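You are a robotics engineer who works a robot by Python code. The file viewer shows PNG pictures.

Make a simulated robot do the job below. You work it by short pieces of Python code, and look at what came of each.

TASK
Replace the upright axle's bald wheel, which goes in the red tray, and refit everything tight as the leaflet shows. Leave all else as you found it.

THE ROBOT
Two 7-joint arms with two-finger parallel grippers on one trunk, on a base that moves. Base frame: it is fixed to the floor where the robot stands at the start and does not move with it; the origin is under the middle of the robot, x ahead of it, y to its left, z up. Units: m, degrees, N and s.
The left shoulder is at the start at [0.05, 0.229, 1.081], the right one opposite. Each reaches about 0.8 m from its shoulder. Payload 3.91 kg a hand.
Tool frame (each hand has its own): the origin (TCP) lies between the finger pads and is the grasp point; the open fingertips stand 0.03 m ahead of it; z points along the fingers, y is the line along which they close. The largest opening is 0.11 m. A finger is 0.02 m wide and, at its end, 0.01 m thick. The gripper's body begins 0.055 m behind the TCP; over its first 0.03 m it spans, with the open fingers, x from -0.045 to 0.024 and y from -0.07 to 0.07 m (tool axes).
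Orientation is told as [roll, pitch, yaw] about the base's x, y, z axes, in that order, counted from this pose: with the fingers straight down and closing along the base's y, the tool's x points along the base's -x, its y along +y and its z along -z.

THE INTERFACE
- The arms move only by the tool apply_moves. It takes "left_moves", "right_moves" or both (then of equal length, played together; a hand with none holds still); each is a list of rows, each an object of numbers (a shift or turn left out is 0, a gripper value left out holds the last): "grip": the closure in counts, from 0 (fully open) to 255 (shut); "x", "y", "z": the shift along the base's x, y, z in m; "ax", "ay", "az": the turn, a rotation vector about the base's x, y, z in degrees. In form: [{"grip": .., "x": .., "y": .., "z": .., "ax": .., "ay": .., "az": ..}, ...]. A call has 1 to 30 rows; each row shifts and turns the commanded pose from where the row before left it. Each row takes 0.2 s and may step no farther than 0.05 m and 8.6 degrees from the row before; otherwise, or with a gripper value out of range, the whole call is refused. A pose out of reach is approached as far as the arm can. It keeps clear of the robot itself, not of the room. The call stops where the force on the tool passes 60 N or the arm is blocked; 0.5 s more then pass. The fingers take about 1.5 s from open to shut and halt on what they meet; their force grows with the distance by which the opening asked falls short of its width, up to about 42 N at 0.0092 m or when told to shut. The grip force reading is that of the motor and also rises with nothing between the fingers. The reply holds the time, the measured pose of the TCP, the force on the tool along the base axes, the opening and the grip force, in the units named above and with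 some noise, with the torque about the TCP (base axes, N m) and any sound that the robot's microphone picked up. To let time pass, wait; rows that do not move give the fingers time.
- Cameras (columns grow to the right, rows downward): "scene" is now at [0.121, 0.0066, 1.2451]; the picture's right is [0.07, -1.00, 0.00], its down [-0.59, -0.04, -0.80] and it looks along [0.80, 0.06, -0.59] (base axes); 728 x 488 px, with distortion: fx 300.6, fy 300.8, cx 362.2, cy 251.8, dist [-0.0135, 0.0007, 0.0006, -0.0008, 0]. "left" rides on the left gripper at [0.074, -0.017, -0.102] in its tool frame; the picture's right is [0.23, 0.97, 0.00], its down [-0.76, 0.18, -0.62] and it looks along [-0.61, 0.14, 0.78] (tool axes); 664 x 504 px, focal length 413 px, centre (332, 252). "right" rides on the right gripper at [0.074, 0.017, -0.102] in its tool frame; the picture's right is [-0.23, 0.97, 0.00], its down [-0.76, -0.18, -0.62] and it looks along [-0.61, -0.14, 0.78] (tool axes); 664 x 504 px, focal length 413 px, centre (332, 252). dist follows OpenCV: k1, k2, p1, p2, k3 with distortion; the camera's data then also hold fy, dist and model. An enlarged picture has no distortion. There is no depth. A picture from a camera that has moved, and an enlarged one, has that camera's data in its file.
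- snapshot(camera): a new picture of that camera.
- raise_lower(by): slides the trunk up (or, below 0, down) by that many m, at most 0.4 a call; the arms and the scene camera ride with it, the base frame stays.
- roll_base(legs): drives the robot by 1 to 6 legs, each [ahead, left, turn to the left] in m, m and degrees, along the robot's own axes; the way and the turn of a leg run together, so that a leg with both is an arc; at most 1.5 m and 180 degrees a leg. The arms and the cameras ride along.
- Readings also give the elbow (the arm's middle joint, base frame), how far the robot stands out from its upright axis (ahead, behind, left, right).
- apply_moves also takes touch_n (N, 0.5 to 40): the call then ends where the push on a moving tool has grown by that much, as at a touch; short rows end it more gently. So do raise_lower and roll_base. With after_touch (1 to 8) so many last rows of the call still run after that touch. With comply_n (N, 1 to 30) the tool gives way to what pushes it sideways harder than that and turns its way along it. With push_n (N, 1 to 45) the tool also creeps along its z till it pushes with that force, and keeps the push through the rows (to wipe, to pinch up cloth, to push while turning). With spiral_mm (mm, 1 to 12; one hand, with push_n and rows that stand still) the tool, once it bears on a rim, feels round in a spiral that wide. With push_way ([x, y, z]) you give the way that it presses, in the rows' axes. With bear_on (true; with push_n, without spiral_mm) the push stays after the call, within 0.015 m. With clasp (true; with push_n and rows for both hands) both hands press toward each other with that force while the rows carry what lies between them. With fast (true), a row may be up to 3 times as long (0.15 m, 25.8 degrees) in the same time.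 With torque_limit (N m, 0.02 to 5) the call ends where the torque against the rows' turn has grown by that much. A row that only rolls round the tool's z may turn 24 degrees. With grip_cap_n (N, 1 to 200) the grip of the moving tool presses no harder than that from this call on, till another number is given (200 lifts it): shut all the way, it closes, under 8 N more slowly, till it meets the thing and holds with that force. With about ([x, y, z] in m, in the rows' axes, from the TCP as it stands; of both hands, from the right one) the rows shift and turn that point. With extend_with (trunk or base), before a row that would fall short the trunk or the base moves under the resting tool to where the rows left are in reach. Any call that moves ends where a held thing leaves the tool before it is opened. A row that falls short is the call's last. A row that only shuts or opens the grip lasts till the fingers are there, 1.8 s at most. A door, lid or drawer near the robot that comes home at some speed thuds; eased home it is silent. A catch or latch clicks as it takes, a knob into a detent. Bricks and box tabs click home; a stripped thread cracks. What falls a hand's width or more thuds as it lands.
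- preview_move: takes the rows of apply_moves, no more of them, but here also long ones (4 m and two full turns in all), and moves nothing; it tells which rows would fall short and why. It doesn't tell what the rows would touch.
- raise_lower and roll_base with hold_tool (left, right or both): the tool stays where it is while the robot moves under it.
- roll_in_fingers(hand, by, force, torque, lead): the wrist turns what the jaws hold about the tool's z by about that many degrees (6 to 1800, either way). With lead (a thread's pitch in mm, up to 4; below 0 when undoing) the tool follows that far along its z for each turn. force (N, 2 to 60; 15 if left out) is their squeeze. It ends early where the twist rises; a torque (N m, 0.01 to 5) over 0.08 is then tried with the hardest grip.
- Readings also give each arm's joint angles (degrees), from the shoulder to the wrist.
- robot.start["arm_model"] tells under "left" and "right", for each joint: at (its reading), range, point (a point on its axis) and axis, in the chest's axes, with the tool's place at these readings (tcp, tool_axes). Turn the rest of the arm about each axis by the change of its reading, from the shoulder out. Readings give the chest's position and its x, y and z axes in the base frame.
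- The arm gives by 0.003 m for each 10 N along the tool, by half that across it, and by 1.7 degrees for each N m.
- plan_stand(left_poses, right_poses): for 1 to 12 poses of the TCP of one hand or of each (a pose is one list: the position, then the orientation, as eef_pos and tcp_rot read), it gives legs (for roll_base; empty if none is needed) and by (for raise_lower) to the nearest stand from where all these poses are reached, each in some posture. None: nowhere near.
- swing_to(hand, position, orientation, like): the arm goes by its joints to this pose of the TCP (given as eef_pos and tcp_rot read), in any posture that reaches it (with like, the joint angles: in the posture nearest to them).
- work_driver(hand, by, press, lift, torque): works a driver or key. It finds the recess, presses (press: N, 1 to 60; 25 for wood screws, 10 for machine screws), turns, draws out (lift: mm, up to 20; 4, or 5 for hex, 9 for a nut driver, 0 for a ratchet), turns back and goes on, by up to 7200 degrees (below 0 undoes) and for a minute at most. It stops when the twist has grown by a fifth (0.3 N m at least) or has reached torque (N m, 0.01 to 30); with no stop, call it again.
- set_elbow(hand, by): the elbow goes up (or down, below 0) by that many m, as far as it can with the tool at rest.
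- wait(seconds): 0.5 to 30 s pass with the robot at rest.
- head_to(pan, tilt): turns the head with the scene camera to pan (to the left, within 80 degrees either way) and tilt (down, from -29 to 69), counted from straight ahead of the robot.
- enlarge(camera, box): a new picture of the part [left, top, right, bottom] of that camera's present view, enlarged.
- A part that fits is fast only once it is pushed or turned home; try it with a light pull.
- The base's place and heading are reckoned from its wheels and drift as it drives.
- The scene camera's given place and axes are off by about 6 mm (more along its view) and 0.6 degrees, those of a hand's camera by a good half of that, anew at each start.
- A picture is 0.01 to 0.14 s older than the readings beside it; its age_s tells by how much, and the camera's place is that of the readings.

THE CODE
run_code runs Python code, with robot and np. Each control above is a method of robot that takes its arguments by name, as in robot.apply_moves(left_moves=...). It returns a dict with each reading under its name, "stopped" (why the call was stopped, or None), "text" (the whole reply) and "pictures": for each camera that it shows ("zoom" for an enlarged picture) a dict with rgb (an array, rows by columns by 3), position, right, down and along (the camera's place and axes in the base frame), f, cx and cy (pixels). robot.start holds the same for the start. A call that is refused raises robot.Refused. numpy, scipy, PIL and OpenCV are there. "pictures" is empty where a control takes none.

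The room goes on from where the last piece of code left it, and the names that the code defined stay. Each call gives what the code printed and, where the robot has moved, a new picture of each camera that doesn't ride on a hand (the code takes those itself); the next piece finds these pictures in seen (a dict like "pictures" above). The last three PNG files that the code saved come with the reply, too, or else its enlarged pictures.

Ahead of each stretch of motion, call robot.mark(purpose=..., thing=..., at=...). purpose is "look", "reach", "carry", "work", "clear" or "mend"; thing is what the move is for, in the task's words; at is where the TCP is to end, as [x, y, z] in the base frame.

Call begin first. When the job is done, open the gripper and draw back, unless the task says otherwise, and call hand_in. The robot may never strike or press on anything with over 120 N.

Request:
begin()

```text
The code runs in /workdir/runs/start0.
time: 0.0
left_eef_pos: [0.386, 0.1567, 1.1032]
left_tcp_rot: [0.0, -0.1, 0.0]
left_force: [-0.2, 0.0, -1.2]
left_wrist_torque: [-0.02, 0.0, 0.04]
left_grip_width: 0.1102
left_gripper_force: 0.0
left_joint angles: [108.1, 39.4, -71.9, 104.9, -67.1, 113.8, -107.3]
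left_elbow: [0.2873, 0.4101, 1.1656]
right_eef_pos: [0.3789, -0.1736, 1.1175]
right_tcp_rot: [-0.1, 0.0, 0.0]
right_force: [-0.1, -1.0, 0.1]
right_wrist_torque: [0.0, -0.04, 0.02]
right_grip_width: 0.1101
right_gripper_force: 0.0
right_joint angles: [110.6, 41.9, -72.1, 105.1, -64.8, 115.2, -108.6]
right_elbow: [0.2768, -0.4229, 1.1715]
trunk travel left (down, up): [-0.301, 0.202]
robot x, y, heading: [-0.0005, 0.0014, 0.1]
stands out: [0.431, 0.295, 0.478, 0.49]
chest position: [0.0001, 0.0007, 1.0808]
chest axes: [[1.0, 0.0, 0.0], [0.0, 1.0, 0.0], [0.0, 0.0, 1.0]]
head pan, tilt: [4.2, 36.4]
at 0 s; pictures: scene
```

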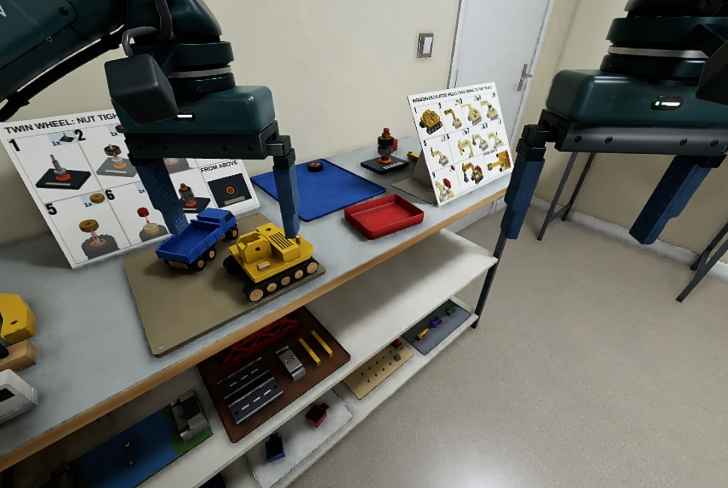

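```python
from PIL import Image
import json
def save(p,name):
    Image.fromarray(p['rgb']).save(name)
print({k:v for k,v in robot.start.items() if k not in('pictures',)})
r=robot.enlarge(camera='scene',box=[0,100,260,280]); save(r['pictures']['zoom'],'a.png')
r=robot.enlarge(camera='scene',box=[330,110,450,200]); save(r['pictures']['zoom'],'b.png')
r=robot.enlarge(camera='scene',box=[390,70,540,220]); save(r['pictures']['zoom'],'c.png')
print({k:v for k,v in r['pictures']['zoom'].items() if k!='rgb'}, r['pictures']['zoom']['rgb'].shape)
```

```text
{'stopped': None, 'text': 'time: 0.0\nleft_eef_pos: [0.386, 0.1567, 1.1032]\nleft_tcp_rot: [0.0, -0.1, 0.0]\nleft_force: [-0.2, 0.0, -1.2]\nleft_wrist_torque: [-0.02, 0.0, 0.04]\nleft_grip_width: 0.1102\nleft_gripper_force: 0.0\nleft_joint angles: [108.1, 39.4, -71.9, 104.9, -67.1, 113.8, -107.3]\nleft_elbow: [0.2873, 0.4101, 1.1656]\nright_eef_pos: [0.3789, -0.1736, 1.1175]\nright_tcp_rot: [-0.1, 0.0, 0.0]\nright_force: [-0.1, -1.0, 0.1]\nright_wrist_torque: [0.0, -0.04, 0.02]\nright_grip_width: 0.1101\nright_gripper_force: 0.0\nright_joint angles: [110.6, 41.9, -72.1, 105.1, -64.8, 115.2, -108.6]\nright_elbow: [0.2768, -0.4229, 1.1715]\ntrunk travel left (down, up): [-0.301, 0.202]\nrobot x, y, heading: [-0.0005, 0.0014, 0.1]\nstands out: [0.431, 0.295, 0.478, 0.49]\nchest position: [0.0001, 0.0007, 1.0808]\nchest axes: [[1.0, 0.0, 0.0], [0.0, 1.0, 0.0], [0.0, 0.0, 1.0]]\nhead pan, tilt: [4.2, 36.4]', 'time': 0.0, 'left_eef_pos': [0.386, 0.1567, 1.1032], 'left_tcp_rot': [0.0, -0.1, 0.0], 'left_force': [-0.2, 0.0, -1.2], 'left_wrist_torque': [-0.02, 0.0, 0.04], 'left_grip_width': 0.1102, 'left_gripper_force': 0.0, 'left_joint angles': [108.1, 39.4, -71.9, 104.9, -67.1, 113.8, -107.3], 'left_elbow': [0.2873, 0.4101, 1.1656],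 'right_eef_pos': [0.3789, -0.1736, 1.1175], 'right_tcp_rot': [-0.1, 0.0, 0.0], 'right_force': [-0.1, -1.0, 0.1], 'right_wrist_torque': [0.0, -0.04, 0.02], 'right_grip_width': 0.1101, 'right_gripper_force': 0.0, 'right_joint angles': [110.6, 41.9, -72.1, 105.1, -64.8, 115.2, -108.6], 'right_elbow': [0.2768, -0.4229, 1.1715], 'trunk travel left (down, up)': [-0.301, 0.202], 'robot x, y, heading': [-0.0005, 0.0014, 0.1], 'stands out': [0.431, 0.295, 0.478, 0.49], 'chest position': [0.0001, 0.0007, 1.0808], 'chest axes': [[1.0, 0.0, 0.0], [0.0, 1.0, 0.0], [0.0, 0.0, 1.0]], 'head pan, tilt': [4.2, 36.4], 'arm_model': {'left': {'at': [108.1, 39.36, -71.91, 104.89, -67.14, 113.82, -107.26], 'range': [[-66.0, 170.0], [-23.0, 147.0], [-147.0, 147.0], [2.0, 144.0], [-164.0, 164.0], [-115.0, 115.0], [-172.0, 172.0]], 'point': [[0.05, 0.1646, 0.0], [0.05, 0.229, 0.0], [0.1183, 0.288, 0.0223], [0.2874, 0.4109, 0.0841], [0.3301, 0.3356, 0.1301], [0.3855, 0.1574, 0.2126], [0.3856, 0.1574, 0.1576]], 'axis': [[0.0, -1.0, 0.0], [-0.3107, 0.0, 0.9505], [-0.7349, -0.6342, -0.2402], [0.4825, -0.2401, -0.8423], [-0.2717, 0.8732, -0.4046], [0.9547, 0.2975, 0.001], [-0.0012, 0.0005, 1.0]], 'slides': [False, False, False, False, False, False, False], 'tcp': [0.3858, 0.1573, 0.0226], 'tool_axes': [[-1.0, -0.0008, -0.0012], [-0.0008, 1.0, -0.0005], [0.0012, -0.0005, -1.0]]}, 'right': {'at': [110.62, 41.93, -72.13, 105.08, -64.76, 115.16, -108.64], 'range': [[-66.0, 170.0], [-23.0, 147.0], [-147.0, 147.0], [2.0, 144.0], [-164.0, 164.0], [-115.0, 115.0], [-172.0, 172.0]], 'point': [[0.05, -0.1646, 0.0], [0.05, -0.229, 0.0], [0.1148, -0.2911, 0.0244], [0.2756, -0.422, 0.0914], [0.3194, -0.3489, 0.14], [0.3784, -0.174, 0.2268], [0.3784, -0.1739, 0.1718]], 'axis': [[0.0, -1.0, 0.0], [0.3521, 0.0, -0.936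], [0.6963, -0.6682, 0.2619], [-0.527, -0.2283, 0.8186], [0.2893, 0.8575, 0.4254], [-0.9475, 0.3197, 0.0], [0.0001, 0.0002, -1.0]], 'slides': [False, False, False, False, False, False, False], 'tcp': [0.3784, -0.1739, 0.0368], 'tool_axes': [[-1.0, 0.0001, -0.0001], [0.0001, 1.0, 0.0002], [0.0001, 0.0002, -1.0]]}}}
{'position': array([0.121 , 0.0066, 1.2451]), 'right': array([ 0.0725, -0.9974,  0.    ]), 'down': array([-0.5922, -0.0431, -0.8046]), 'along': array([ 0.8025,  0.0583, -0.5938]), 'f': 959.3, 'cx': 32.1, 'cy': 586.8, 'age_s': 0.097} (485, 728, 3)
at 0 s; pictures: a.png, b.png, c.png
```

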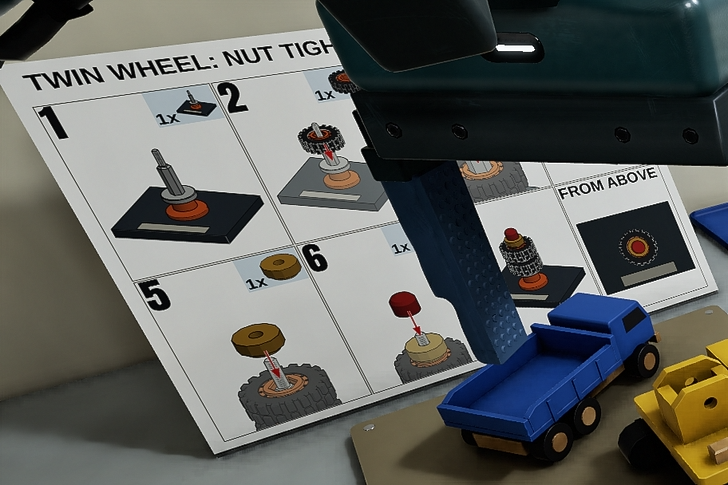

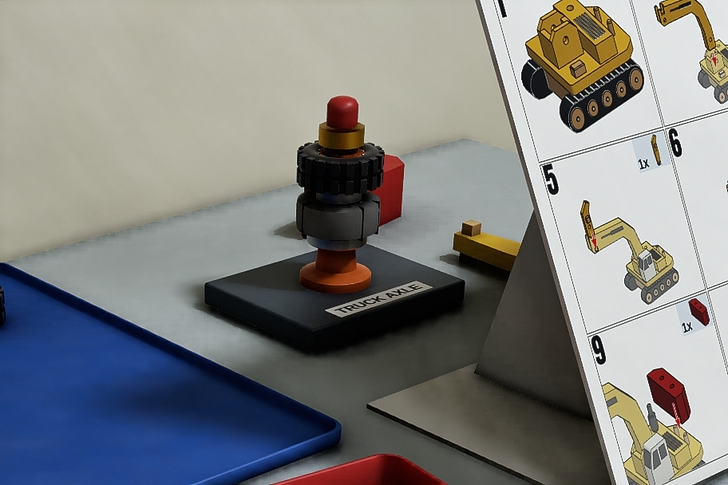

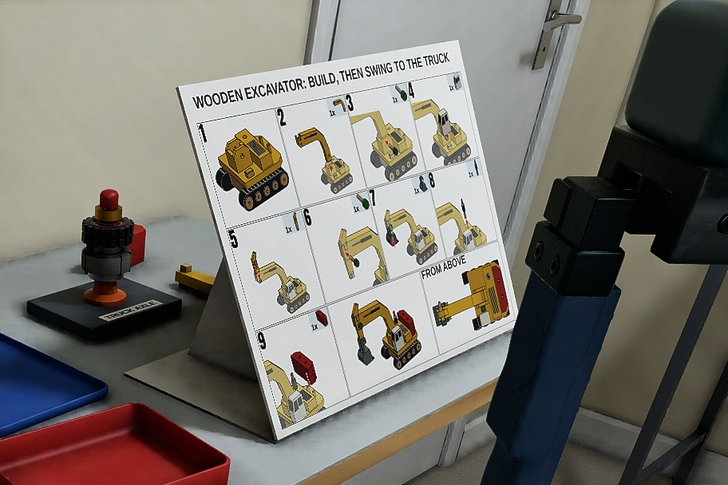

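```python
r=robot.snapshot(camera='left'); save(r['pictures']['left'],'a.png')
r=robot.snapshot(camera='right'); save(r['pictures']['right'],'b.png')
r=robot.enlarge(camera='scene',box=[240,130,440,260]); save(r['pictures']['zoom'],'c.png')
S0=robot.start['pictures']['scene']
print({k:v for k,v in S0.items() if k!='rgb'})
```

```text
{'position': array([0.121 , 0.0066, 1.2451]), 'right': array([ 0.0725, -0.9974,  0.    ]), 'down': array([-0.5922, -0.0431, -0.8046]), 'along': array([ 0.8025,  0.0583, -0.5938]), 'f': 300.6, 'cx': 362.2, 'cy': 251.8, 'fy': 300.8, 'dist': array([-0.0135,  0.0007,  0.0006, -0.0008,  0.    ]), 'model': 'radial', 'age_s': 0.097}
at 0 s; pictures: a.png, b.png, c.png
```

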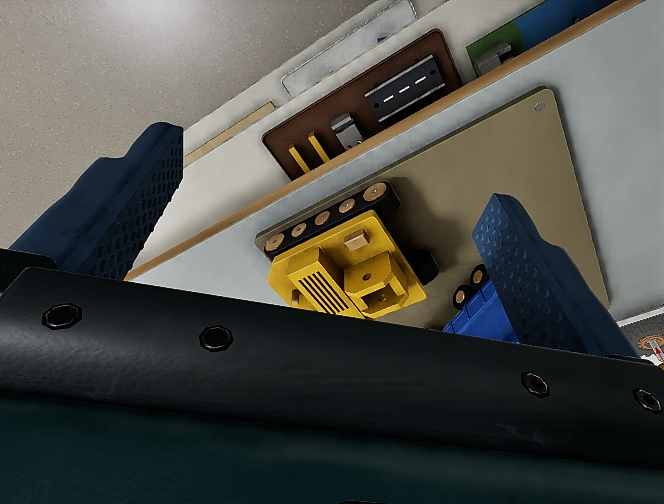

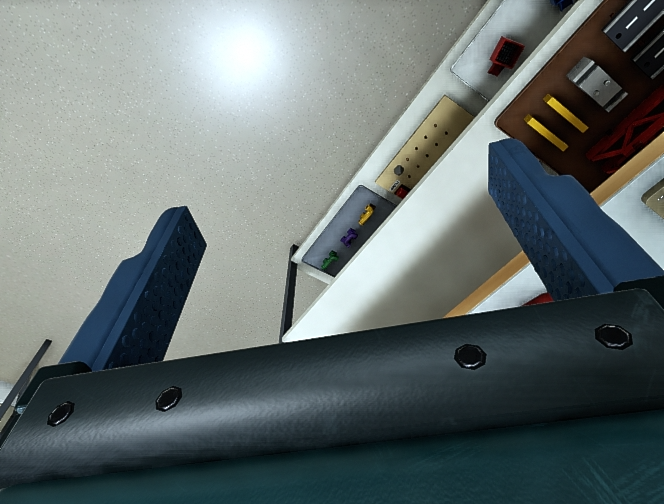

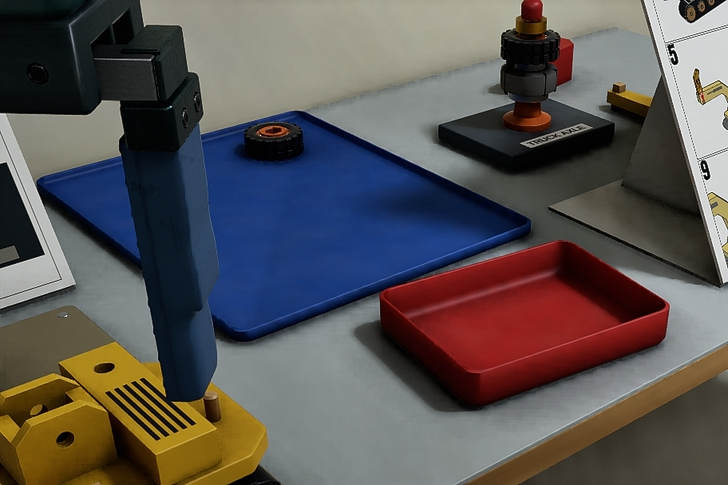

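```python
import cv2
from scipy.spatial.transform import Rotation as Rot
np.set_printoptions(precision=4,suppress=True,linewidth=160)
def ray(p,u,v):
    fx=p['f'];fy=p.get('fy',fx)
    if 'dist' in p and p['dist'] is not None:
        K=np.array([[fx,0,p['cx']],[0,fy,p['cy']],[0,0,1.]])
        x,y=cv2.undistortPoints(np.array([[[u,v]]],float),K,np.array(p['dist'],float))[0,0]
    else:
        x=(u-p['cx'])/fx;y=(v-p['cy'])/fy
    d=np.array(p['right'])*x+np.array(p['down'])*y+np.array(p['along'])
    return np.array(p['position'],float),d/np.linalg.norm(d)
def onz(p,u,v,z):
    o,d=ray(p,u,v);return o+d*(z-o[2])/d[2]
def tri(*obs):
    A=np.zeros((3,3));b=np.zeros(3);R=[ray(*o) for o in obs]
    for o,d in R:
        M=np.eye(3)-np.outer(d,d);A+=M;b+=M@o
    X=np.linalg.solve(A,b)
    return X,[round(float(np.linalg.norm(np.cross(X-o,d))),4) for o,d in R]
def proj(p,X):
    d=np.array(X)-np.array(p['position']);z=d@np.array(p['along']);x=d@np.array(p['right'])/z;y=d@np.array(p['down'])/z
    if 'dist' in p:
        k1,k2,p1,p2,k3=p['dist'];r2=x*x+y*y;s=1+k1*r2+k2*r2*r2
        x,y=x*s+2*p1*x*y+p2*(r2+2*x*x),y*s+p1*(r2+2*y*y)+2*p2*x*y
    return np.array([p['cx']+p['f']*x,p['cy']+p.get('fy',p['f'])*y]).T
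def zoom(cam,box,name=None):
    p=robot.enlarge(camera=cam,box=[int(b) for b in box])['pictures']['zoom']
    if name: save(p,name)
    return p
def snap(cam,name=None):
    p=robot.snapshot(camera=cam)['pictures'][cam]
    if name: save(p,name)
    return p
L0=snap('left');R0=snap('right')
Z1=zoom('scene',[140,240,320,370],'a.png')
Z2=zoom('left',[240,70,600,340],'b.png')
print(tri((L0,539,105),(S0,160,349)))
```

```text
(array([0.3926, 0.3524, 0.8319]), [0.0015, 0.0015])
at 0 s; pictures: a.png, b.png
```

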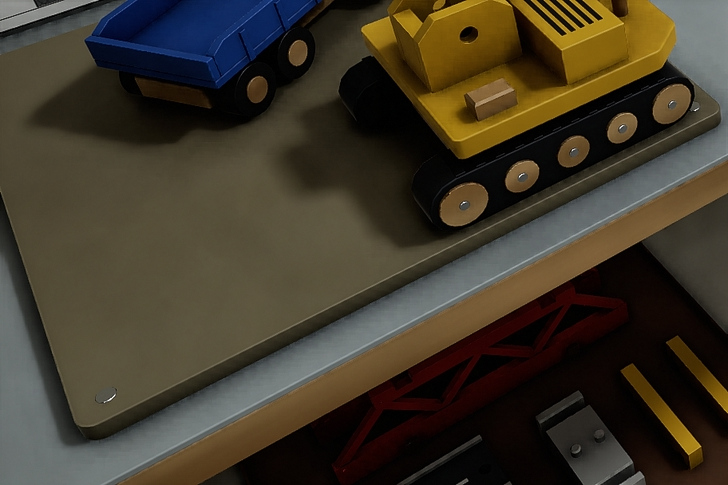

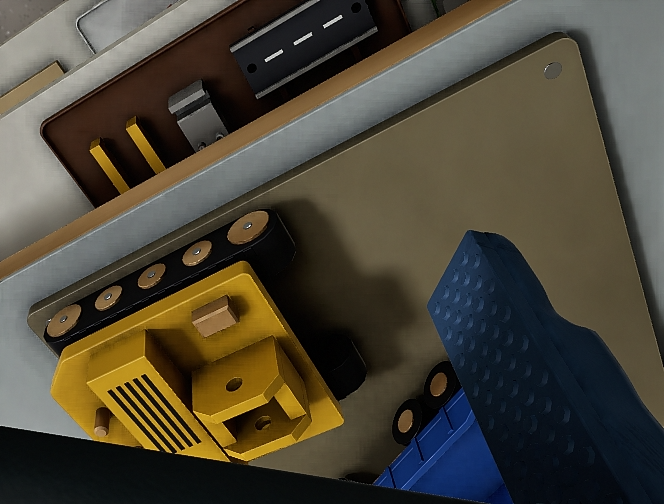

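```python
print(tri((Z1,106,395),(Z2,552,70)))
print(tri((Z1,464,206),(Z2,249,227)))
print(tri((Z1,674,104),(Z2,63,320)))
print(tri((Z1,695,107),(Z2,48,320)))
zt=0.825
for n,(u,v) in dict(edge0=(0,457),edge1=(200,351),edge2=(420,233),edge3=(505,188),redFL=(368,240),redFR=(423,221),redBL=(346,222),blueF=(307,222),blueR=(385,192),blueB=(322,160),blueL=(250,180),wheel=(315,169),axF=(382,175),axR=(408,165),axL=(361,168),leaf2L=(438,207),leaf2R=(513,170),leaf1L=(75,269),leaf1R=(259,208),back=(407,136),back0=(0,248)).items():
    print(n,onz(S0,u,v,zt))
for n,(u,v) in dict(leg=(473,327),trest=(540,239),trest2=(680,300),trest3=(563,219),wall=(505,208)).items(): print(n,onz(S0,u,v,0))
```

```text
(array([0.3917, 0.3474, 0.8413]), [0.0009, 0.0009])
(array([0.4983, 0.2271, 0.8571]), [0.0001, 0.0001])
(array([0.5811, 0.1407, 0.858 ]), [0.0011, 0.0011])
(array([0.591 , 0.1321, 0.848 ]), [0.0013, 0.0013])
edge0 [0.2307 0.4635 0.825 ]
edge1 [0.3981 0.2919 0.825 ]
edge2 [ 0.7808 -0.0947  0.825 ]
edge3 [ 1.0796 -0.4001  0.825 ]
redFL [0.739 0.037 0.825]
redFR [ 0.8423 -0.1078  0.825 ]
redBL [0.8216 0.1017 0.825 ]
blueF [0.8139 0.2075 0.825 ]
blueR [ 1.0179 -0.002   0.825 ]
blueB [1.2973 0.2542 0.825 ]
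blueL [1.0813 0.469  0.825 ]
wheel [1.1989 0.2629 0.825 ]
axF [1.1589 0.0104 0.825 ]
axR [ 1.2668 -0.0883  0.825 ]
axL [1.2215 0.0911 0.825 ]
leaf2L [ 0.9273 -0.1595  0.825 ]
leaf2R [ 1.2467 -0.4806  0.825 ]
leaf1L [0.5797 0.675  0.825 ]
leaf1R [0.8829 0.3659 0.825 ]
back [ 1.6677 -0.1037  0.825 ]
back0 [0.6414 0.9293 0.825 ]
leg [ 1.1868 -0.4965  0.    ]
trest [ 2.0606 -1.1812  0.    ]
trest2 [ 1.4695 -1.75    0.    ]
trest3 [ 2.3799 -1.4932  0.    ]
wall [ 2.5373 -1.0696  0.    ]
at 0 s; pictures: none, as the robot has not moved
```

```python
robot.mark(purpose='look',thing='floor beside the bench',at=robot.start['right_eef_pos'])
r=robot.head_to(pan=-25,tilt=65)
print(r['text'])
```

```text
time: 1.3
left_eef_pos: [0.3859, 0.1567, 1.1033]
left_tcp_rot: [0.0, -0.1, 0.0]
left_force: [-0.3, -1.1, -0.7]
left_wrist_torque: [-0.02, 0.0, -0.01]
left_grip_width: 0.1102
left_gripper_force: 0.0
left_joint angles: [108.1, 39.4, -71.9, 104.9, -67.1, 113.8, -107.3]
left_elbow: [0.2873, 0.4101, 1.1656]
right_eef_pos: [0.3789, -0.1736, 1.1175]
right_tcp_rot: [-0.1, 0.0, 0.0]
right_force: [0.2, -0.3, -1.2]
right_wrist_torque: [-0.03, -0.01, -0.04]
right_grip_width: 0.1101
right_gripper_force: 0.1
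right_joint angles: [110.6, 41.9, -72.1, 105.1, -64.8, 115.2, -108.6]
right_elbow: [0.2768, -0.4229, 1.1715]
trunk travel left (down, up): [-0.301, 0.202]
robot x, y, heading: [-0.0005, 0.0014, 0.1]
stands out: [0.431, 0.295, 0.478, 0.49]
chest position: [0.0001, 0.0007, 1.0808]
chest axes: [[1.0, 0.0, 0.0], [0.0, 1.0, 0.0], [0.0, 0.0, 1.0]]
head pan, tilt: [-25.1, 65.1]
at 1 s; pictures: scene
```

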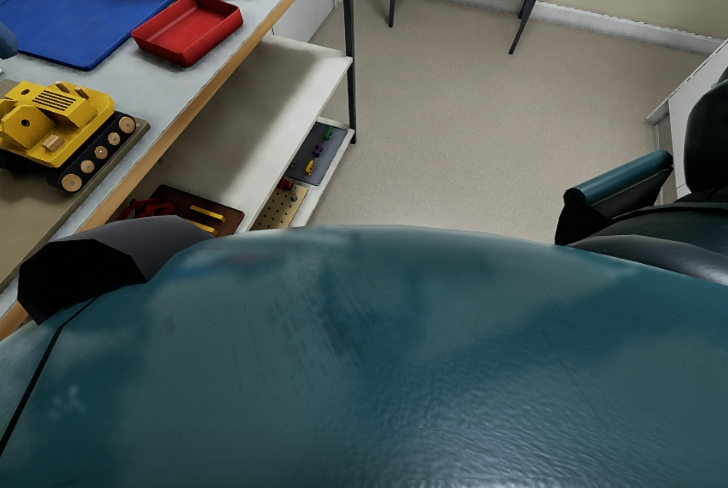

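```python
S1=seen['scene']
print({k:v for k,v in S1.items() if k!='rgb'})
zt=0.835
e0=onz(S0,0,457,zt);e1=onz(S0,505,188,zt)
vv=(e0-e1);vv/=np.linalg.norm(vv);uu=np.array([vv[1],-vv[0],0]);print(uu,np.degrees(np.arctan2(uu[1],uu[0])))
def UV(X): return np.array([X@uu,X@vv,X[2]])
for n,(u,v,z) in dict(edge0=(0,457,0),edge2=(420,233,0),redFL=(368,240,0),redFR=(423,221,0),redBL=(346,222,0),blueF=(307,222,0),blueR=(385,194,0),blueB=(322,160,0.01),blueL=(250,179,0.01),wheel=(315,165,0.025),axF=(382,175,0),axR=(407,167,0),axL=(364,166,0),leaf2L=(438,207,0),leaf2foot=(391,185,0),leaf2R=(513,170,0),leaf1L=(75,269,0),leaf1R=(259,208,0),back=(407,136,0),back0=(0,248,0)).items():
    print(n,UV(onz(S0,u,v,zt+z)))
print('leg',UV(onz(S0,473,327,0)),UV(onz(S1,353,143,0)))
# leaflet 2 top left corner: in plane v = const of leaf2L
vL=UV(onz(S0,438,207,zt))[1]
o,d=ray(S0,406.5,96);X=o+d*(vL-o@vv)/(d@vv);print('leaf2 top',UV(X))
c=(onz(S0,407,167,zt)+onz(S0,364,166,zt))/2;print(c,UV(c))
for vpx in (128,133,138,146,155,160):
    o,d=ray(S0,386.5,vpx);print(vpx,o+d*(c[0]-o[0])/d[0])
```

```text
{'position': array([ 0.0864, -0.0268,  1.2056]), 'right': array([-0.4235, -0.9059,  0.    ]), 'down': array([-0.8215,  0.384 , -0.4216]), 'along': array([ 0.3819, -0.1785, -0.9068]), 'f': 300.6, 'cx': 362.2, 'cy': 251.8, 'fy': 300.8, 'dist': array([-0.0135,  0.0007,  0.0006, -0.0008,  0.    ]), 'model': 'radial', 'age_s': 0.073}
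[0.7132 0.701  0.    ] 44.50758110794021
edge0 [0.4799 0.1629 0.835 ]
edge2 [ 0.481  -0.6021  0.835 ]
redFL [ 0.542  -0.4819  0.835 ]
redFR [ 0.5148 -0.6534  0.835 ]
redBL [ 0.6437 -0.4934  0.835 ]
blueF [ 0.7108 -0.4145  0.835 ]
blueR [ 0.6991 -0.6899  0.835 ]
blueB [ 1.0552 -0.6973  0.845 ]
blueL [ 1.0599 -0.4107  0.845 ]
wheel [ 0.9926 -0.6263  0.86  ]
axF [ 0.816  -0.7877  0.835 ]
axR [ 0.8119 -0.9121  0.835 ]
axL [ 0.9232 -0.7962  0.835 ]
leaf2L [ 0.5386 -0.7475  0.835 ]
leaf2foot [ 0.7351 -0.7519  0.835 ]
leaf2R [ 0.5412 -1.1896  0.835 ]
leaf1L [0.8677 0.0713 0.835 ]
leaf1R [ 0.8672 -0.3514  0.835 ]
back [ 1.0923 -1.2153  0.835 ]
back0 [1.0847 0.2061 0.835 ]
leg [ 0.4983 -1.186   0.    ] [ 0.5076 -1.1869  0.    ]
leaf2 top [ 0.6932 -0.7475  1.1051]
[ 1.2174 -0.001   0.835 ] [ 0.8675 -0.8541  0.835 ]
128 [1.2174 0.0015 0.9727]
133 [1.2174 0.0007 0.956 ]
138 [ 1.2174 -0.0001  0.9389]
146 [ 1.2174 -0.0014  0.9109]
155 [ 1.2174 -0.0029  0.8783]
160 [ 1.2174 -0.0038  0.8598]
at 1 s; pictures: none, as the robot has not moved
```

```python
def W(u,v,z): return uu*u+vv*v+np.array([0,0,z])
def pose(u,v,z,yaw): return [float(a) for a in W(u,v,z)]+[0,0,yaw]
for yaw in (20,45):
    P=[pose(.868,-.854,.89,yaw),pose(.868,-.854,1.02,yaw),pose(.993,-.626,.87,yaw),pose(.58,-.57,.89,yaw),pose(.8,-.6,.87,yaw)]
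    for h in('left','right'):
        r=robot.plan_stand(**{h+'_poses':P});print(h,yaw,r['text'])
        r=robot.plan_stand(**{h+'_poses':P[:2]});print(h,yaw,'axle only',r['text'])
```

```text
left 20 legs: None
by: None
left 20 axle only legs: [[0.675, -0.45, 0.0], [0.0, 0.0, -30.0]]
by: 0.0
right 20 legs: None
by: None
right 20 axle only legs: [[0.6, -0.375, 0.0], [0.0, 0.0, 90.0]]
by: 0.0
left 45 legs: None
by: None
left 45 axle only legs: [[0.675, -0.45, 0.0], [0.0, 0.0, -30.0]]
by: 0.0
right 45 legs: None
by: None
right 45 axle only legs: [[0.6, -0.375, 0.0], [0.0, 0.0, 90.0]]
by: 0.0
at 1 s; pictures: scene
```

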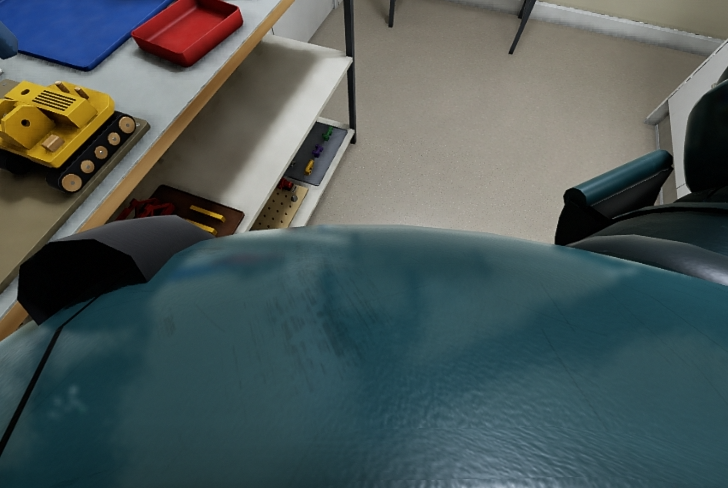

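```python
R_DOWN=np.diag([-1.,1,-1])
def Rrpy(rpy): return Rot.from_euler('xyz',rpy,degrees=True).as_matrix()@R_DOWN
def rpyR(R): return Rot.from_matrix(R@R_DOWN.T).as_euler('xyz',degrees=True)
def stand_uv(r):
    if not r.get('legs'): return r.get('legs')
    x=y=h=0
    for a,l,t in r['legs']:
        x+=a*np.cos(np.radians(h))-l*np.sin(np.radians(h));y+=a*np.sin(np.radians(h))+l*np.cos(np.radians(h));h+=t
    return UV(np.array([x,y,0]))[:2],h,r['by']
for h in ('left','right'):
  for pitch in (0,-20,-35):
    for yaw in (15,45,75):
        w=pose(.993,-.626,.87,yaw);w[4]=pitch
        r=robot.plan_stand(**{h+'_poses':[w]})
        P=[pose(.868,-.854,.89,yaw),pose(.868,-.854,1.0,yaw),w,pose(.58,-.57,.89,yaw),pose(.8,-.6,.87,yaw)]
        r2=robot.plan_stand(**{h+'_poses':P})
        print(h,pitch,yaw,stand_uv(r),stand_uv(r2))
```

```text
left 0 15 None None
left 0 45 None None
left 0 75 None None
left -20 15 (array([ 0.1641, -0.582 ]), -30.0, 0.0) (array([ 0.1659, -0.7941]), -15.0, 0.0)
left -20 45 (array([ 0.1641, -0.582 ]), -30.0, 0.0) (array([ 0.1659, -0.7941]), -30.0, 0.0)
left -20 75 (array([ 0.1641, -0.582 ]), -30.0, 0.0) (array([ 0.1659, -0.7941]), -30.0, 0.0)
left -35 15 (array([ 0.1641, -0.582 ]), -30.0, 0.0) (array([ 0.1659, -0.7941]), -15.0, 0.0)
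left -35 45 (array([ 0.1641, -0.582 ]), -30.0, 0.0) (array([ 0.1659, -0.7941]), -30.0, 0.0)
left -35 75 (array([ 0.165, -0.688]), -30.0, 0.0) (array([ 0.1659, -0.7941]), -30.0, 0.0)
right 0 15 None None
right 0 45 None None
right 0 75 None None
right -20 15 (array([ 0.1632, -0.4759]), 90.0, 0.0) None
right -20 45 (array([ 0.1632, -0.4759]), 90.0, 0.0) (array([ 0.1641, -0.582 ]), 90.0, 0.0)
right -20 75 (array([ 0.1632, -0.4759]), 90.0, 0.0) (array([ 0.1641, -0.582 ]), 90.0, 0.0)
right -35 15 (array([ 0.1623, -0.3699]), 90.0, 0.0) (array([ 0.1641, -0.582 ]), 90.0, 0.0)
right -35 45 (array([ 0.1632, -0.4759]), 90.0, 0.0) (array([ 0.1641, -0.582 ]), 90.0, 0.0)
right -35 75 (array([ 0.1632, -0.4759]), 90.0, 0.0) (array([ 0.165, -0.688]), 90.0, 0.0)
at 1 s; pictures: scene
```

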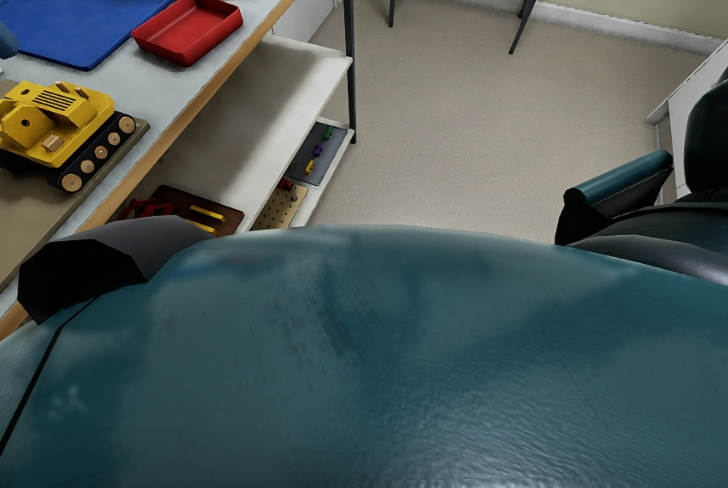

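```python
from scipy.optimize import least_squares
AM=robot.start['arm_model']
def fk(hand,q):
    m=AM[hand];R=np.eye(3);t=np.zeros(3);pts=[]
    for i in range(7):
        p=np.array(m['point'][i]);a=np.array(m['axis'][i]);a=a/np.linalg.norm(a)
        pts.append(R@p+t)
        Ri=Rot.from_rotvec(a*np.radians(q[i]-m['at'][i])).as_matrix()
        t=R@(p-Ri@p)+t;R=R@Ri
    return R@np.array(m['tcp'])+t,R@np.array(m['tool_axes']).T,np.array(pts)
def Rz(a): return Rot.from_euler('z',a,degrees=True).as_matrix()
def ik(hand,X,R,chest,head,q0=None,wreg=0.0003):
    m=AM[hand];C=Rz(head);Xc=C.T@(X-chest);Rc=C.T@R
    rg=np.array(m['range']);q0=np.clip(np.array(m['at'] if q0 is None else q0,float),rg[:,0]+1,rg[:,1]-1)
    def f(q,w,qr):
        p,Rr,_=fk(hand,q)
        return np.r_[p-Xc,0.2*Rot.from_matrix(Rr@Rc.T).as_rotvec(),w*(q-qr)]
    s=least_squares(f,q0,bounds=(rg[:,0],rg[:,1]),args=(wreg*0.1,q0))
    s=least_squares(f,s.x,bounds=(rg[:,0],rg[:,1]),args=(1e-6,s.x))
    p,Rr,pts=fk(hand,s.x)
    return s.x,np.linalg.norm(s.fun[:6]),pts@C.T+chest
def segdist(a,b,c,d):
    A=np.linspace(a,b,40);B=np.linspace(c,d,60)
    return np.linalg.norm(A[:,None]-B[None],axis=2).min()
LT0=W(.693,-.7475,1.105);LT1=W(.693,-1.19,1.105)
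print(onz(S1,660,140,0),onz(S1,668,190,0))
for rel in (50,60,70):
  for vc in (-.52,-.57):
    for h in (0.15,):
        chest=W(.16,vc,1.081+h);head=44.5+rel
        print('rel',rel,vc,h)
        for n,X,rpy in (('axlo',W(.868,-.854,.918),[0,0,44.5]),('axhi',W(.868,-.854,1.04),[0,0,44.5]),('spare',W(.985,-.626,.875),[0,-25,50]),('red',W(.58,-.57,.875),[0,0,60]),('blue',W(.8,-.6,.875),[0,0,44.5])):
            q,e,pts=ik('right',X,Rrpy(rpy),chest,head)
            print('  ',n,q.round(0),round(e,4),'elbow',UV(pts[3]).round(3),'clear',round(min(segdist(pts[1],pts[3],LT0,LT1),segdist(pts[3],pts[5],LT0,LT1)),3))
```

```text
[ 0.5155 -2.0238  0.    ] [ 0.2569 -1.7891  0.    ]
rel 50 -0.52 0.15
   axlo [ 121.  104. -134.   57.  -90.   74. -172.] 0.0083 elbow [ 0.573 -0.858  1.188] clear 0.048
   axhi [  89.  104.  -90.   61.  -90.   89. -172.] 0.004 elbow [ 0.565 -0.869  1.232] clear 0.126
   spare [  65.   72.  -96.   51.  -90.   40. -151.] 0.0 elbow [ 0.655 -0.734  1.181] clear 0.061
   red [  71.   92. -113.  134. -121.   61.  -95.] 0.0 elbow [ 0.608 -0.825  1.221] clear 0.113
   blue [  74.   86. -104.   89.  -91.   60. -127.] 0.0 elbow [ 0.629 -0.796  1.215] clear 0.058
rel 50 -0.57 0.15
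   axlo [  83.   97. -111.   62.  -75.   66. -168.] 0.0 elbow [ 0.594 -0.892  1.226] clear 0.072
   axhi [  93.  102.  -92.   67.  -91.   91. -165.] 0.0 elbow [ 0.573 -0.912  1.227] clear 0.124
   spare [  67.   67.  -96.   50.  -95.   42. -145.] 0.0 elbow [ 0.663 -0.758  1.175] clear 0.05
   red [  69.   82. -107.  131. -119.   64.  -89.] 0.0 elbow [ 0.637 -0.831  1.203] clear 0.091
   blue [  73.   79. -101.   87.  -92.   62. -121.] 0.0 elbow [ 0.645 -0.816  1.205] clear 0.049
rel 60 -0.52 0.15
   axlo [ 102.  117. -117.   60.  -90.   72. -172.] 0.018 elbow [ 0.569 -0.838  1.195] clear 0.051
   axhi [  88.  119.  -90.   64.  -90.   87. -172.] 0.0151 elbow [ 0.559 -0.848  1.237] clear 0.128
   spare [  67.   86. -108.   57.  -80.   32. -152.] 0.0 elbow [ 0.667 -0.717  1.21 ] clear 0.089
   red [  77.  109. -125.  138. -126.   57.  -97.] 0.0 elbow [ 0.599 -0.815  1.239] clear 0.124
   blue [  81.  101. -114.   93.  -90.   57. -129.] 0.0 elbow [ 0.628 -0.783  1.23 ] clear 0.07
rel 60 -0.57 0.15
   axlo [  98.  113. -118.   62.  -83.   70. -171.] 0.0 elbow [ 0.585 -0.876  1.207] clear 0.061
   axhi [  95.  117.  -91.   68.  -93.   92. -169.] 0.0 elbow [ 0.57 -0.89  1.22] clear 0.119
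   spare [  67.   82. -104.   58.  -89.   36. -143.] 0.0 elbow [ 0.674 -0.747  1.203] clear 0.076
   red [  73.   97. -117.  136. -124.   59.  -88.] 0.0 elbow [ 0.641 -0.815  1.228] clear 0.1
   blue [  78.   95. -110.   93.  -90.   58. -122.] 0.0 elbow [ 0.648 -0.804  1.226] clear 0.064
rel 70 -0.52 0.15
   axlo [  97.  130. -114.   61.  -90.   69. -172.] 0.0317 elbow [ 0.565 -0.808  1.202] clear 0.052
   axhi [  86.  133.  -92.   65.  -90.   85. -172.] 0.0302 elbow [ 0.552 -0.818  1.243] clear 0.131
   spare [  91.  101. -134.   59.  -76.   30. -157.] 0.0 elbow [ 0.665 -0.699  1.216] clear 0.1
   red [  82.  129. -133.  139. -128.   56. -106.] 0.0 elbow [ 0.563 -0.811  1.244] clear 0.143
   blue [  89.  118. -121.   95.  -92.   58. -133.] 0.0 elbow [ 0.611 -0.772  1.223] clear 0.07
rel 70 -0.57 0.15
   axlo [ 100.  128. -113.   63.  -90.   73. -172.] 0.0113 elbow [ 0.573 -0.851  1.194] clear 0.051
   axhi [  89.  130.  -90.   67.  -90.   89. -172.] 0.008 elbow [ 0.563 -0.861  1.234] clear 0.127
   spare [  76.   96. -122.   61.  -79.   30. -147.] 0.0 elbow [ 0.678 -0.722  1.224] clear 0.098
   red [  81.  116. -130.  139. -128.   57.  -93.] 0.0 elbow [ 0.62  -0.813  1.238] clear 0.114
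   blue [  86.  111. -119.   95.  -92.   57. -126.] 0.0 elbow [ 0.637 -0.792  1.229] clear 0.067
at 1 s; pictures: none, as the robot has not moved
```

```python
def elbow_at(S,Wr,sw,side):
    a,b=.311,.3007;d=np.linalg.norm(Wr-S)
    if d>a+b: return None
    n=(Wr-S)/d;x=(a*a-b*b+d*d)/(2*d);r=np.sqrt(a*a-x*x)
    hz=np.cross([0,0,1],n);hz/=np.linalg.norm(hz);up=np.cross(n,hz)
    return S+n*x+r*(np.cos(np.radians(sw))*hz*side+np.sin(np.radians(sw))*up)
T0=np.array([.693,-.7475,1.105]);T1=np.array([.693,-1.19,1.105])
for side,nm in((1,'left'),(-1,'right')):
  for sv in (-.52,-.56,-.6,-.65,-.7):
    for h in (.1,.2):
        S=np.array([.39,sv,1.081+h]);Wr=np.array([.868,-.854,1.108]);out=[]
        for sw in(-30,0,20,45,70):
            E=elbow_at(S,Wr,sw,side)
            out.append(None if E is None else round(min(segdist(S,E,T0,T1),segdist(E,Wr,T0,T1)),3))
        print(nm,sv,h,round(np.linalg.norm(S-Wr),3),[float(o) if o else o for o in out])
# swivel of the start posture
for hand,side in(('left',1),('right',-1)):
    p=np.array(AM[hand]['point']);S,E,Wr=p[1],p[3],p[5]
    print(hand,min(range(-90,90),key=lambda s:np.linalg.norm(elbow_at(S,Wr,s,side)-E)))
r=robot.preview_move(left_moves=[dict(x=-0.05,y=0.5,z=-0.35,az=70)]);print(r['text'],r.keys())
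```

```text
left -0.52 0.1 0.588 [0.063, 0.075, 0.081, 0.086, 0.087]
left -0.52 0.2 0.608 [0.059, 0.07, 0.076, 0.081, 0.083]
left -0.56 0.1 0.566 [0.07, 0.084, 0.093, 0.1, 0.104]
left -0.56 0.2 0.587 [0.061, 0.085, 0.097, 0.108, 0.113]
left -0.6 0.1 0.546 [0.073, 0.087, 0.098, 0.108, 0.114]
left -0.6 0.2 0.568 [0.06, 0.09, 0.106, 0.121, 0.125]
left -0.65 0.1 0.525 [0.071, 0.086, 0.099, 0.114, 0.122]
left -0.65 0.2 0.548 [0.055, 0.09, 0.11, 0.129, 0.134]
left -0.7 0.1 0.507 [0.065, 0.079, 0.096, 0.117, 0.126]
left -0.7 0.2 0.531 [0.046, 0.086, 0.11, 0.132, 0.139]
right -0.52 0.1 0.588 [0.004, 0.025, 0.043, 0.063, 0.078]
right -0.52 0.2 0.608 [0.049, 0.058, 0.065, 0.073, 0.08]
right -0.56 0.1 0.566 [0.01, 0.024, 0.047, 0.073, 0.092]
right -0.56 0.2 0.587 [0.03, 0.054, 0.07, 0.089, 0.103]
right -0.6 0.1 0.546 [0.016, 0.024, 0.051, 0.08, 0.101]
right -0.6 0.2 0.568 [0.021, 0.053, 0.074, 0.097, 0.114]
right -0.65 0.1 0.525 [0.022, 0.024, 0.055, 0.087, 0.109]
right -0.65 0.2 0.548 [0.015, 0.052, 0.078, 0.105, 0.123]
right -0.7 0.1 0.507 [0.026, 0.025, 0.059, 0.094, 0.116]
right -0.7 0.2 0.531 [0.011, 0.054, 0.082, 0.112, 0.13]
left -8
right -8
every row is in reach dict_keys(['stopped', 'text', 'every row is in reach', 'pictures'])
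at 1 s; pictures: scene
```

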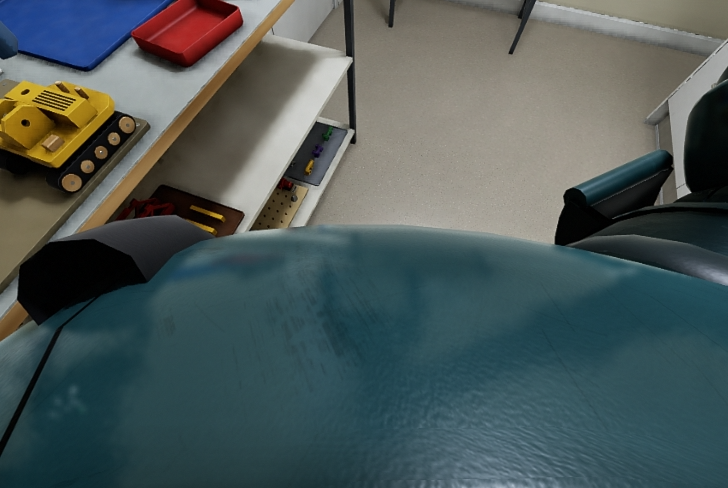

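```python
robot.mark(purpose='reach',thing='upright axle',at=[0.386,0.157,1.293])
r=robot.head_to(pan=12,tilt=33)
r=robot.raise_lower(by=0.19)
print(r['text'])
S2=snap('scene')
print({k:v for k,v in S2.items() if k!='rgb'})
```

```text
time: 5.7
left_eef_pos: [0.3858, 0.1579, 1.2933]
left_tcp_rot: [0.0, 0.0, 0.1]
left_force: [0.0, 0.0, 0.4]
left_wrist_torque: [0.02, -0.04, -0.04]
left_grip_width: 0.1102
left_gripper_force: 0.1
left_joint angles: [107.9, 39.4, -71.9, 105.0, -67.2, 113.8, -107.2]
left_elbow: [0.2885, 0.4107, 1.3541]
right_eef_pos: [0.3785, -0.174, 1.3066]
right_tcp_rot: [-0.1, 0.0, 0.0]
right_force: [0.4, 0.0, 0.0]
right_wrist_torque: [0.01, -0.03, -0.04]
right_grip_width: 0.1101
right_gripper_force: 0.0
right_joint angles: [110.5, 42.0, -72.1, 105.2, -64.9, 115.1, -108.6]
right_elbow: [0.2726, -0.4226, 1.36]
trunk travel left (down, up): [-0.491, 0.012]
robot x, y, heading: [-0.0005, 0.0014, 0.1]
stands out: [0.431, 0.295, 0.478, 0.49]
chest position: [-0.0001, -0.0002, 1.2699]
chest axes: [[1.0, 0.0, -0.0001], [0.0, 1.0, 0.0], [0.0001, 0.0, 1.0]]
head pan, tilt: [12.1, 33.0]
{'position': array([0.1214, 0.0196, 1.4409]), 'right': array([ 0.2089, -0.9779,  0.    ]), 'down': array([-0.533 , -0.1138, -0.8384]), 'along': array([ 0.8199,  0.1752, -0.545 ]), 'f': 300.6, 'cx': 362.2, 'cy': 251.8, 'fy': 300.8, 'dist': array([-0.0135,  0.0007,  0.0006, -0.0008,  0.    ]), 'model': 'radial', 'age_s': 0.079}
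at 6 s; pictures: scene
```

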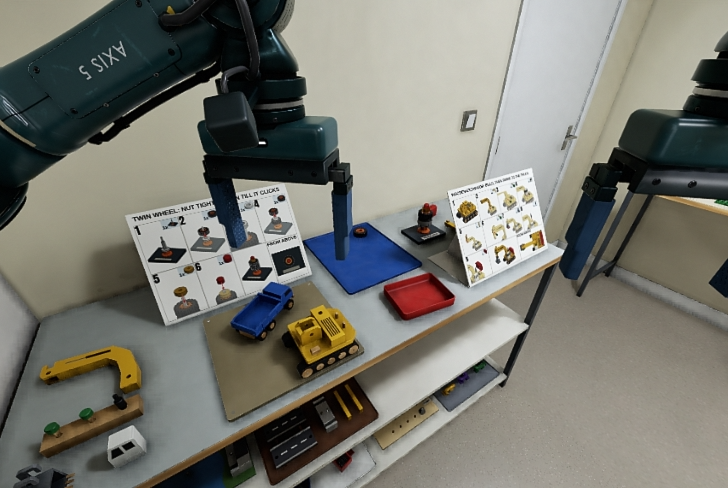

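```python
Za=zoom('scene',[115,175,325,330],'a.png')
Zb=zoom('scene',[385,175,505,255],'b.png')
Zc=zoom('scene',[325,205,475,325],'c.png')
```

```text
at 6 s; pictures: a.png, b.png, c.png
```

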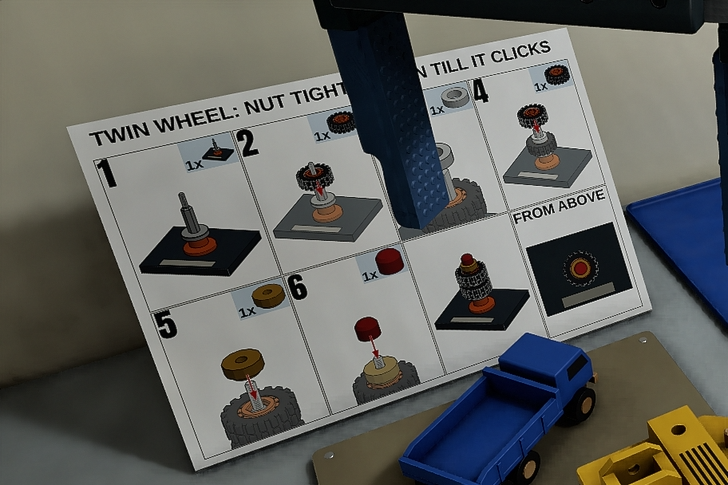

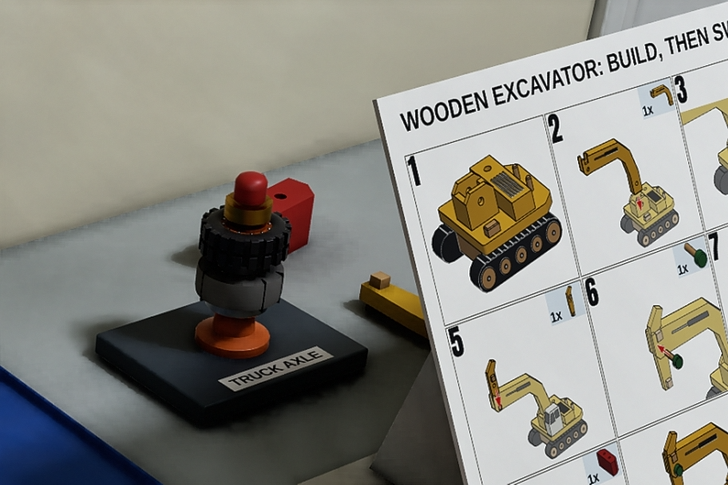

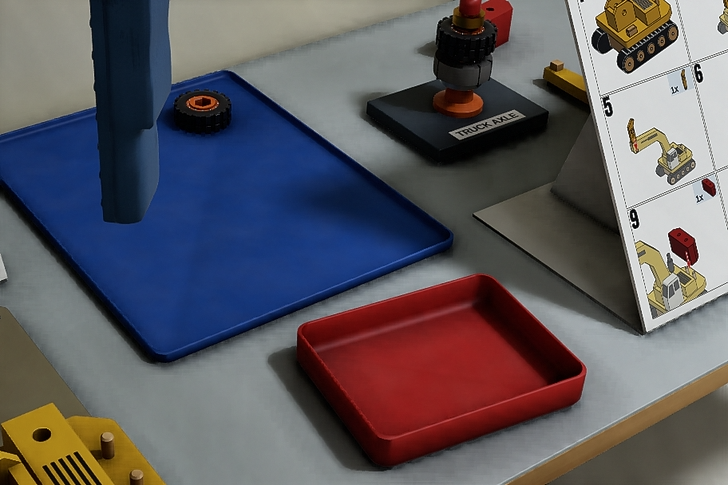

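```python
Zold=dict(position=S0['position'],right=S0['right'],down=S0['down'],along=S0['along'],f=959.3,cx=32.1,cy=586.8)
def T(*o):
    X,e=tri(*o);return UV(X),e
print('leaf top',T((Zold,179,87),(Zb,376,99)))
print('leaf topR',T((Zold,458,40),(S2,531.5,168)))
print('leaf bot',T((Zold,277,443),(Zc,645,333)))
print('leaf foot',T((Zold,124,373),(Zc,473,214)))
print('cap',T((Zold,109,193),(Zb,251,180)))
print('stand L top',T((Zold,27,301),(Zb,96,336)))
print('stand R top',T((Zold,181,299),(Zb,367,349)))
print('red corner',T((Zold,138,404),(Zc,482,274)))
print('wheel',T((S0,314.7,164),(Zc,203,102)))
for z in(.83,.835,.84):
    print(z,UV(onz(S2,200,450,z)),UV(onz(S2,560,256,z)),UV(onz(S0,200,351,z)),UV(onz(Zc,203,102,z+.022)))
```

```text
leaf top (array([ 0.6735, -0.7317,  1.1094]), [0.0004, 0.0004])
leaf topR (array([ 0.6665, -1.1449,  1.1117]), [0.0006, 0.0006])
leaf bot (array([ 0.527 , -0.7347,  0.8447]), [0.0005, 0.0005])
leaf foot (array([ 0.7138, -0.7304,  0.8489]), [0.0007, 0.0007])
cap (array([ 0.845, -0.828,  0.979]), [0.0008, 0.0008])
stand L top (array([ 0.8989, -0.7598,  0.8643]), [0.0006, 0.0006])
stand R top (array([ 0.7919, -0.8974,  0.8638]), [0.0011, 0.0011])
red corner (array([ 0.6235, -0.6546,  0.8718]), [0.0006, 0.0006])
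wheel (array([ 0.9771, -0.6179,  0.8702]), [0.0016, 0.0016])
0.83 [0.4851 0.0413 0.83  ] [ 0.4796 -1.1744  0.83  ] [ 0.4838 -0.071   0.83  ] [ 1.0044 -0.6369  0.852 ]
0.835 [0.482  0.0404 0.835 ] [ 0.4765 -1.1654  0.835 ] [ 0.4791 -0.0711  0.835 ] [ 0.9968 -0.6321  0.857 ]
0.84 [0.4788 0.0395 0.84  ] [ 0.4734 -1.1564  0.84  ] [ 0.4743 -0.0712  0.84  ] [ 0.9891 -0.6273  0.862 ]
at 6 s; pictures: none, as the robot has not moved
```

```python
def leg_to(cur,X,head):
    th=head-cur[2];c=np.array([X[0]-cur[0],X[1]-cur[1],0])
    t=Rz(-cur[2]-th/2)@c
    if abs(th)>1e-3: t*=np.radians(th/2)/np.sin(np.radians(th/2))
    return [float(t[0]),float(t[1]),float(th)]
goal=W(.157,-.62,0)
robot.mark(purpose='reach',thing='upright axle',at=[float(a) for a in goal+Rz(-30)@np.array([.386,.158,1.293])])
lg=leg_to(r['robot x, y, heading'],W(.08,-.37,0),-18);print(lg)
r=robot.roll_base(legs=[lg])
r=robot.head_to(pan=50,tilt=38)
print(r['text']);print(UV(np.array(r['robot x, y, heading'])))
```

```text
[0.34705044229493504, -0.15799257614440343, -18.1]
time: 9.9
left_eef_pos: [0.7326, -0.1773, 1.2925]
left_tcp_rot: [0.0, -0.1, -17.8]
left_force: [0.1, 0.3, 0.3]
left_wrist_torque: [0.01, 0.03, 0.03]
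left_grip_width: 0.1102
left_gripper_force: 0.0
left_joint angles: [108.0, 39.4, -71.8, 104.9, -67.2, 113.8, -107.2]
left_elbow: [0.7155, 0.0962, 1.3534]
right_eef_pos: [0.6234, -0.4898, 1.3073]
right_tcp_rot: [0.0, 0.0, -17.8]
right_force: [0.0, -0.4, -0.1]
right_wrist_torque: [0.03, -0.01, 0.01]
right_grip_width: 0.1101
right_gripper_force: 0.1
right_joint angles: [110.5, 41.9, -72.0, 105.1, -64.8, 115.2, -108.6]
right_elbow: [0.4511, -0.6958, 1.3607]
trunk travel left (down, up): [-0.491, 0.012]
robot x, y, heading: [0.3176, -0.2078, -17.7]
stands out: [0.431, 0.295, 0.478, 0.49]
chest position: [0.3181, -0.2071, 1.2711]
chest axes: [[0.9523, -0.3053, 0.0], [0.3053, 0.9523, 0.0], [0.0, 0.0, 1.0]]
head pan, tilt: [50.1, 37.9]
[  0.0808  -0.3708 -17.7   ]
at 10 s; pictures: scene
```

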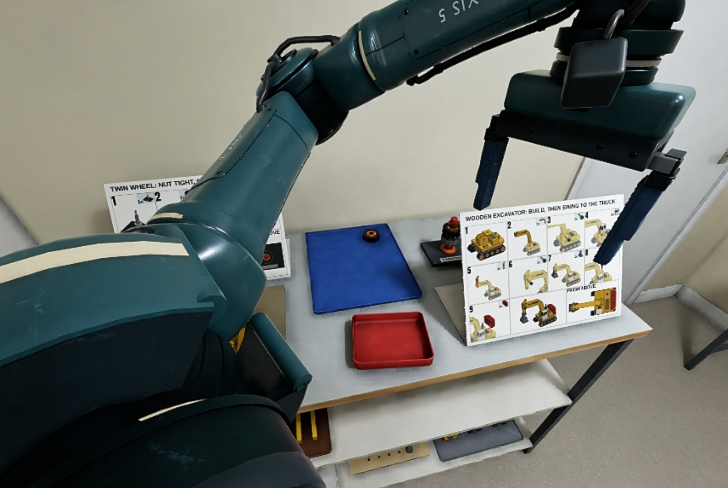

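```python
S3=seen['scene']
print({k:v for k,v in S3.items() if k!='rgb'})
Z3a=zoom('scene',[400,200,505,275],'a.png')
Z3b=zoom('scene',[335,210,410,260],'b.png')
Z3c=zoom('scene',[290,260,480,390],'c.png')
for px in((330,401),(500,362),(652,329)):print(UV(onz(S3,*px,.843)))
```

```text
{'position': array([ 0.422 , -0.1691,  1.433 ]), 'right': array([ 0.5344, -0.8452,  0.    ]), 'down': array([-0.5198, -0.3286, -0.7886]), 'along': array([ 0.6665,  0.4214, -0.6149]), 'f': 300.6, 'cx': 362.2, 'cy': 251.8, 'fy': 300.8, 'dist': array([-0.0135,  0.0007,  0.0006, -0.0008,  0.    ]), 'model': 'radial', 'age_s': 0.088}
[ 0.4722 -0.4148  0.843 ]
[ 0.4771 -0.7876  0.843 ]
[ 0.4758 -1.2007  0.843 ]
at 10 s; pictures: a.png, b.png, c.png
```

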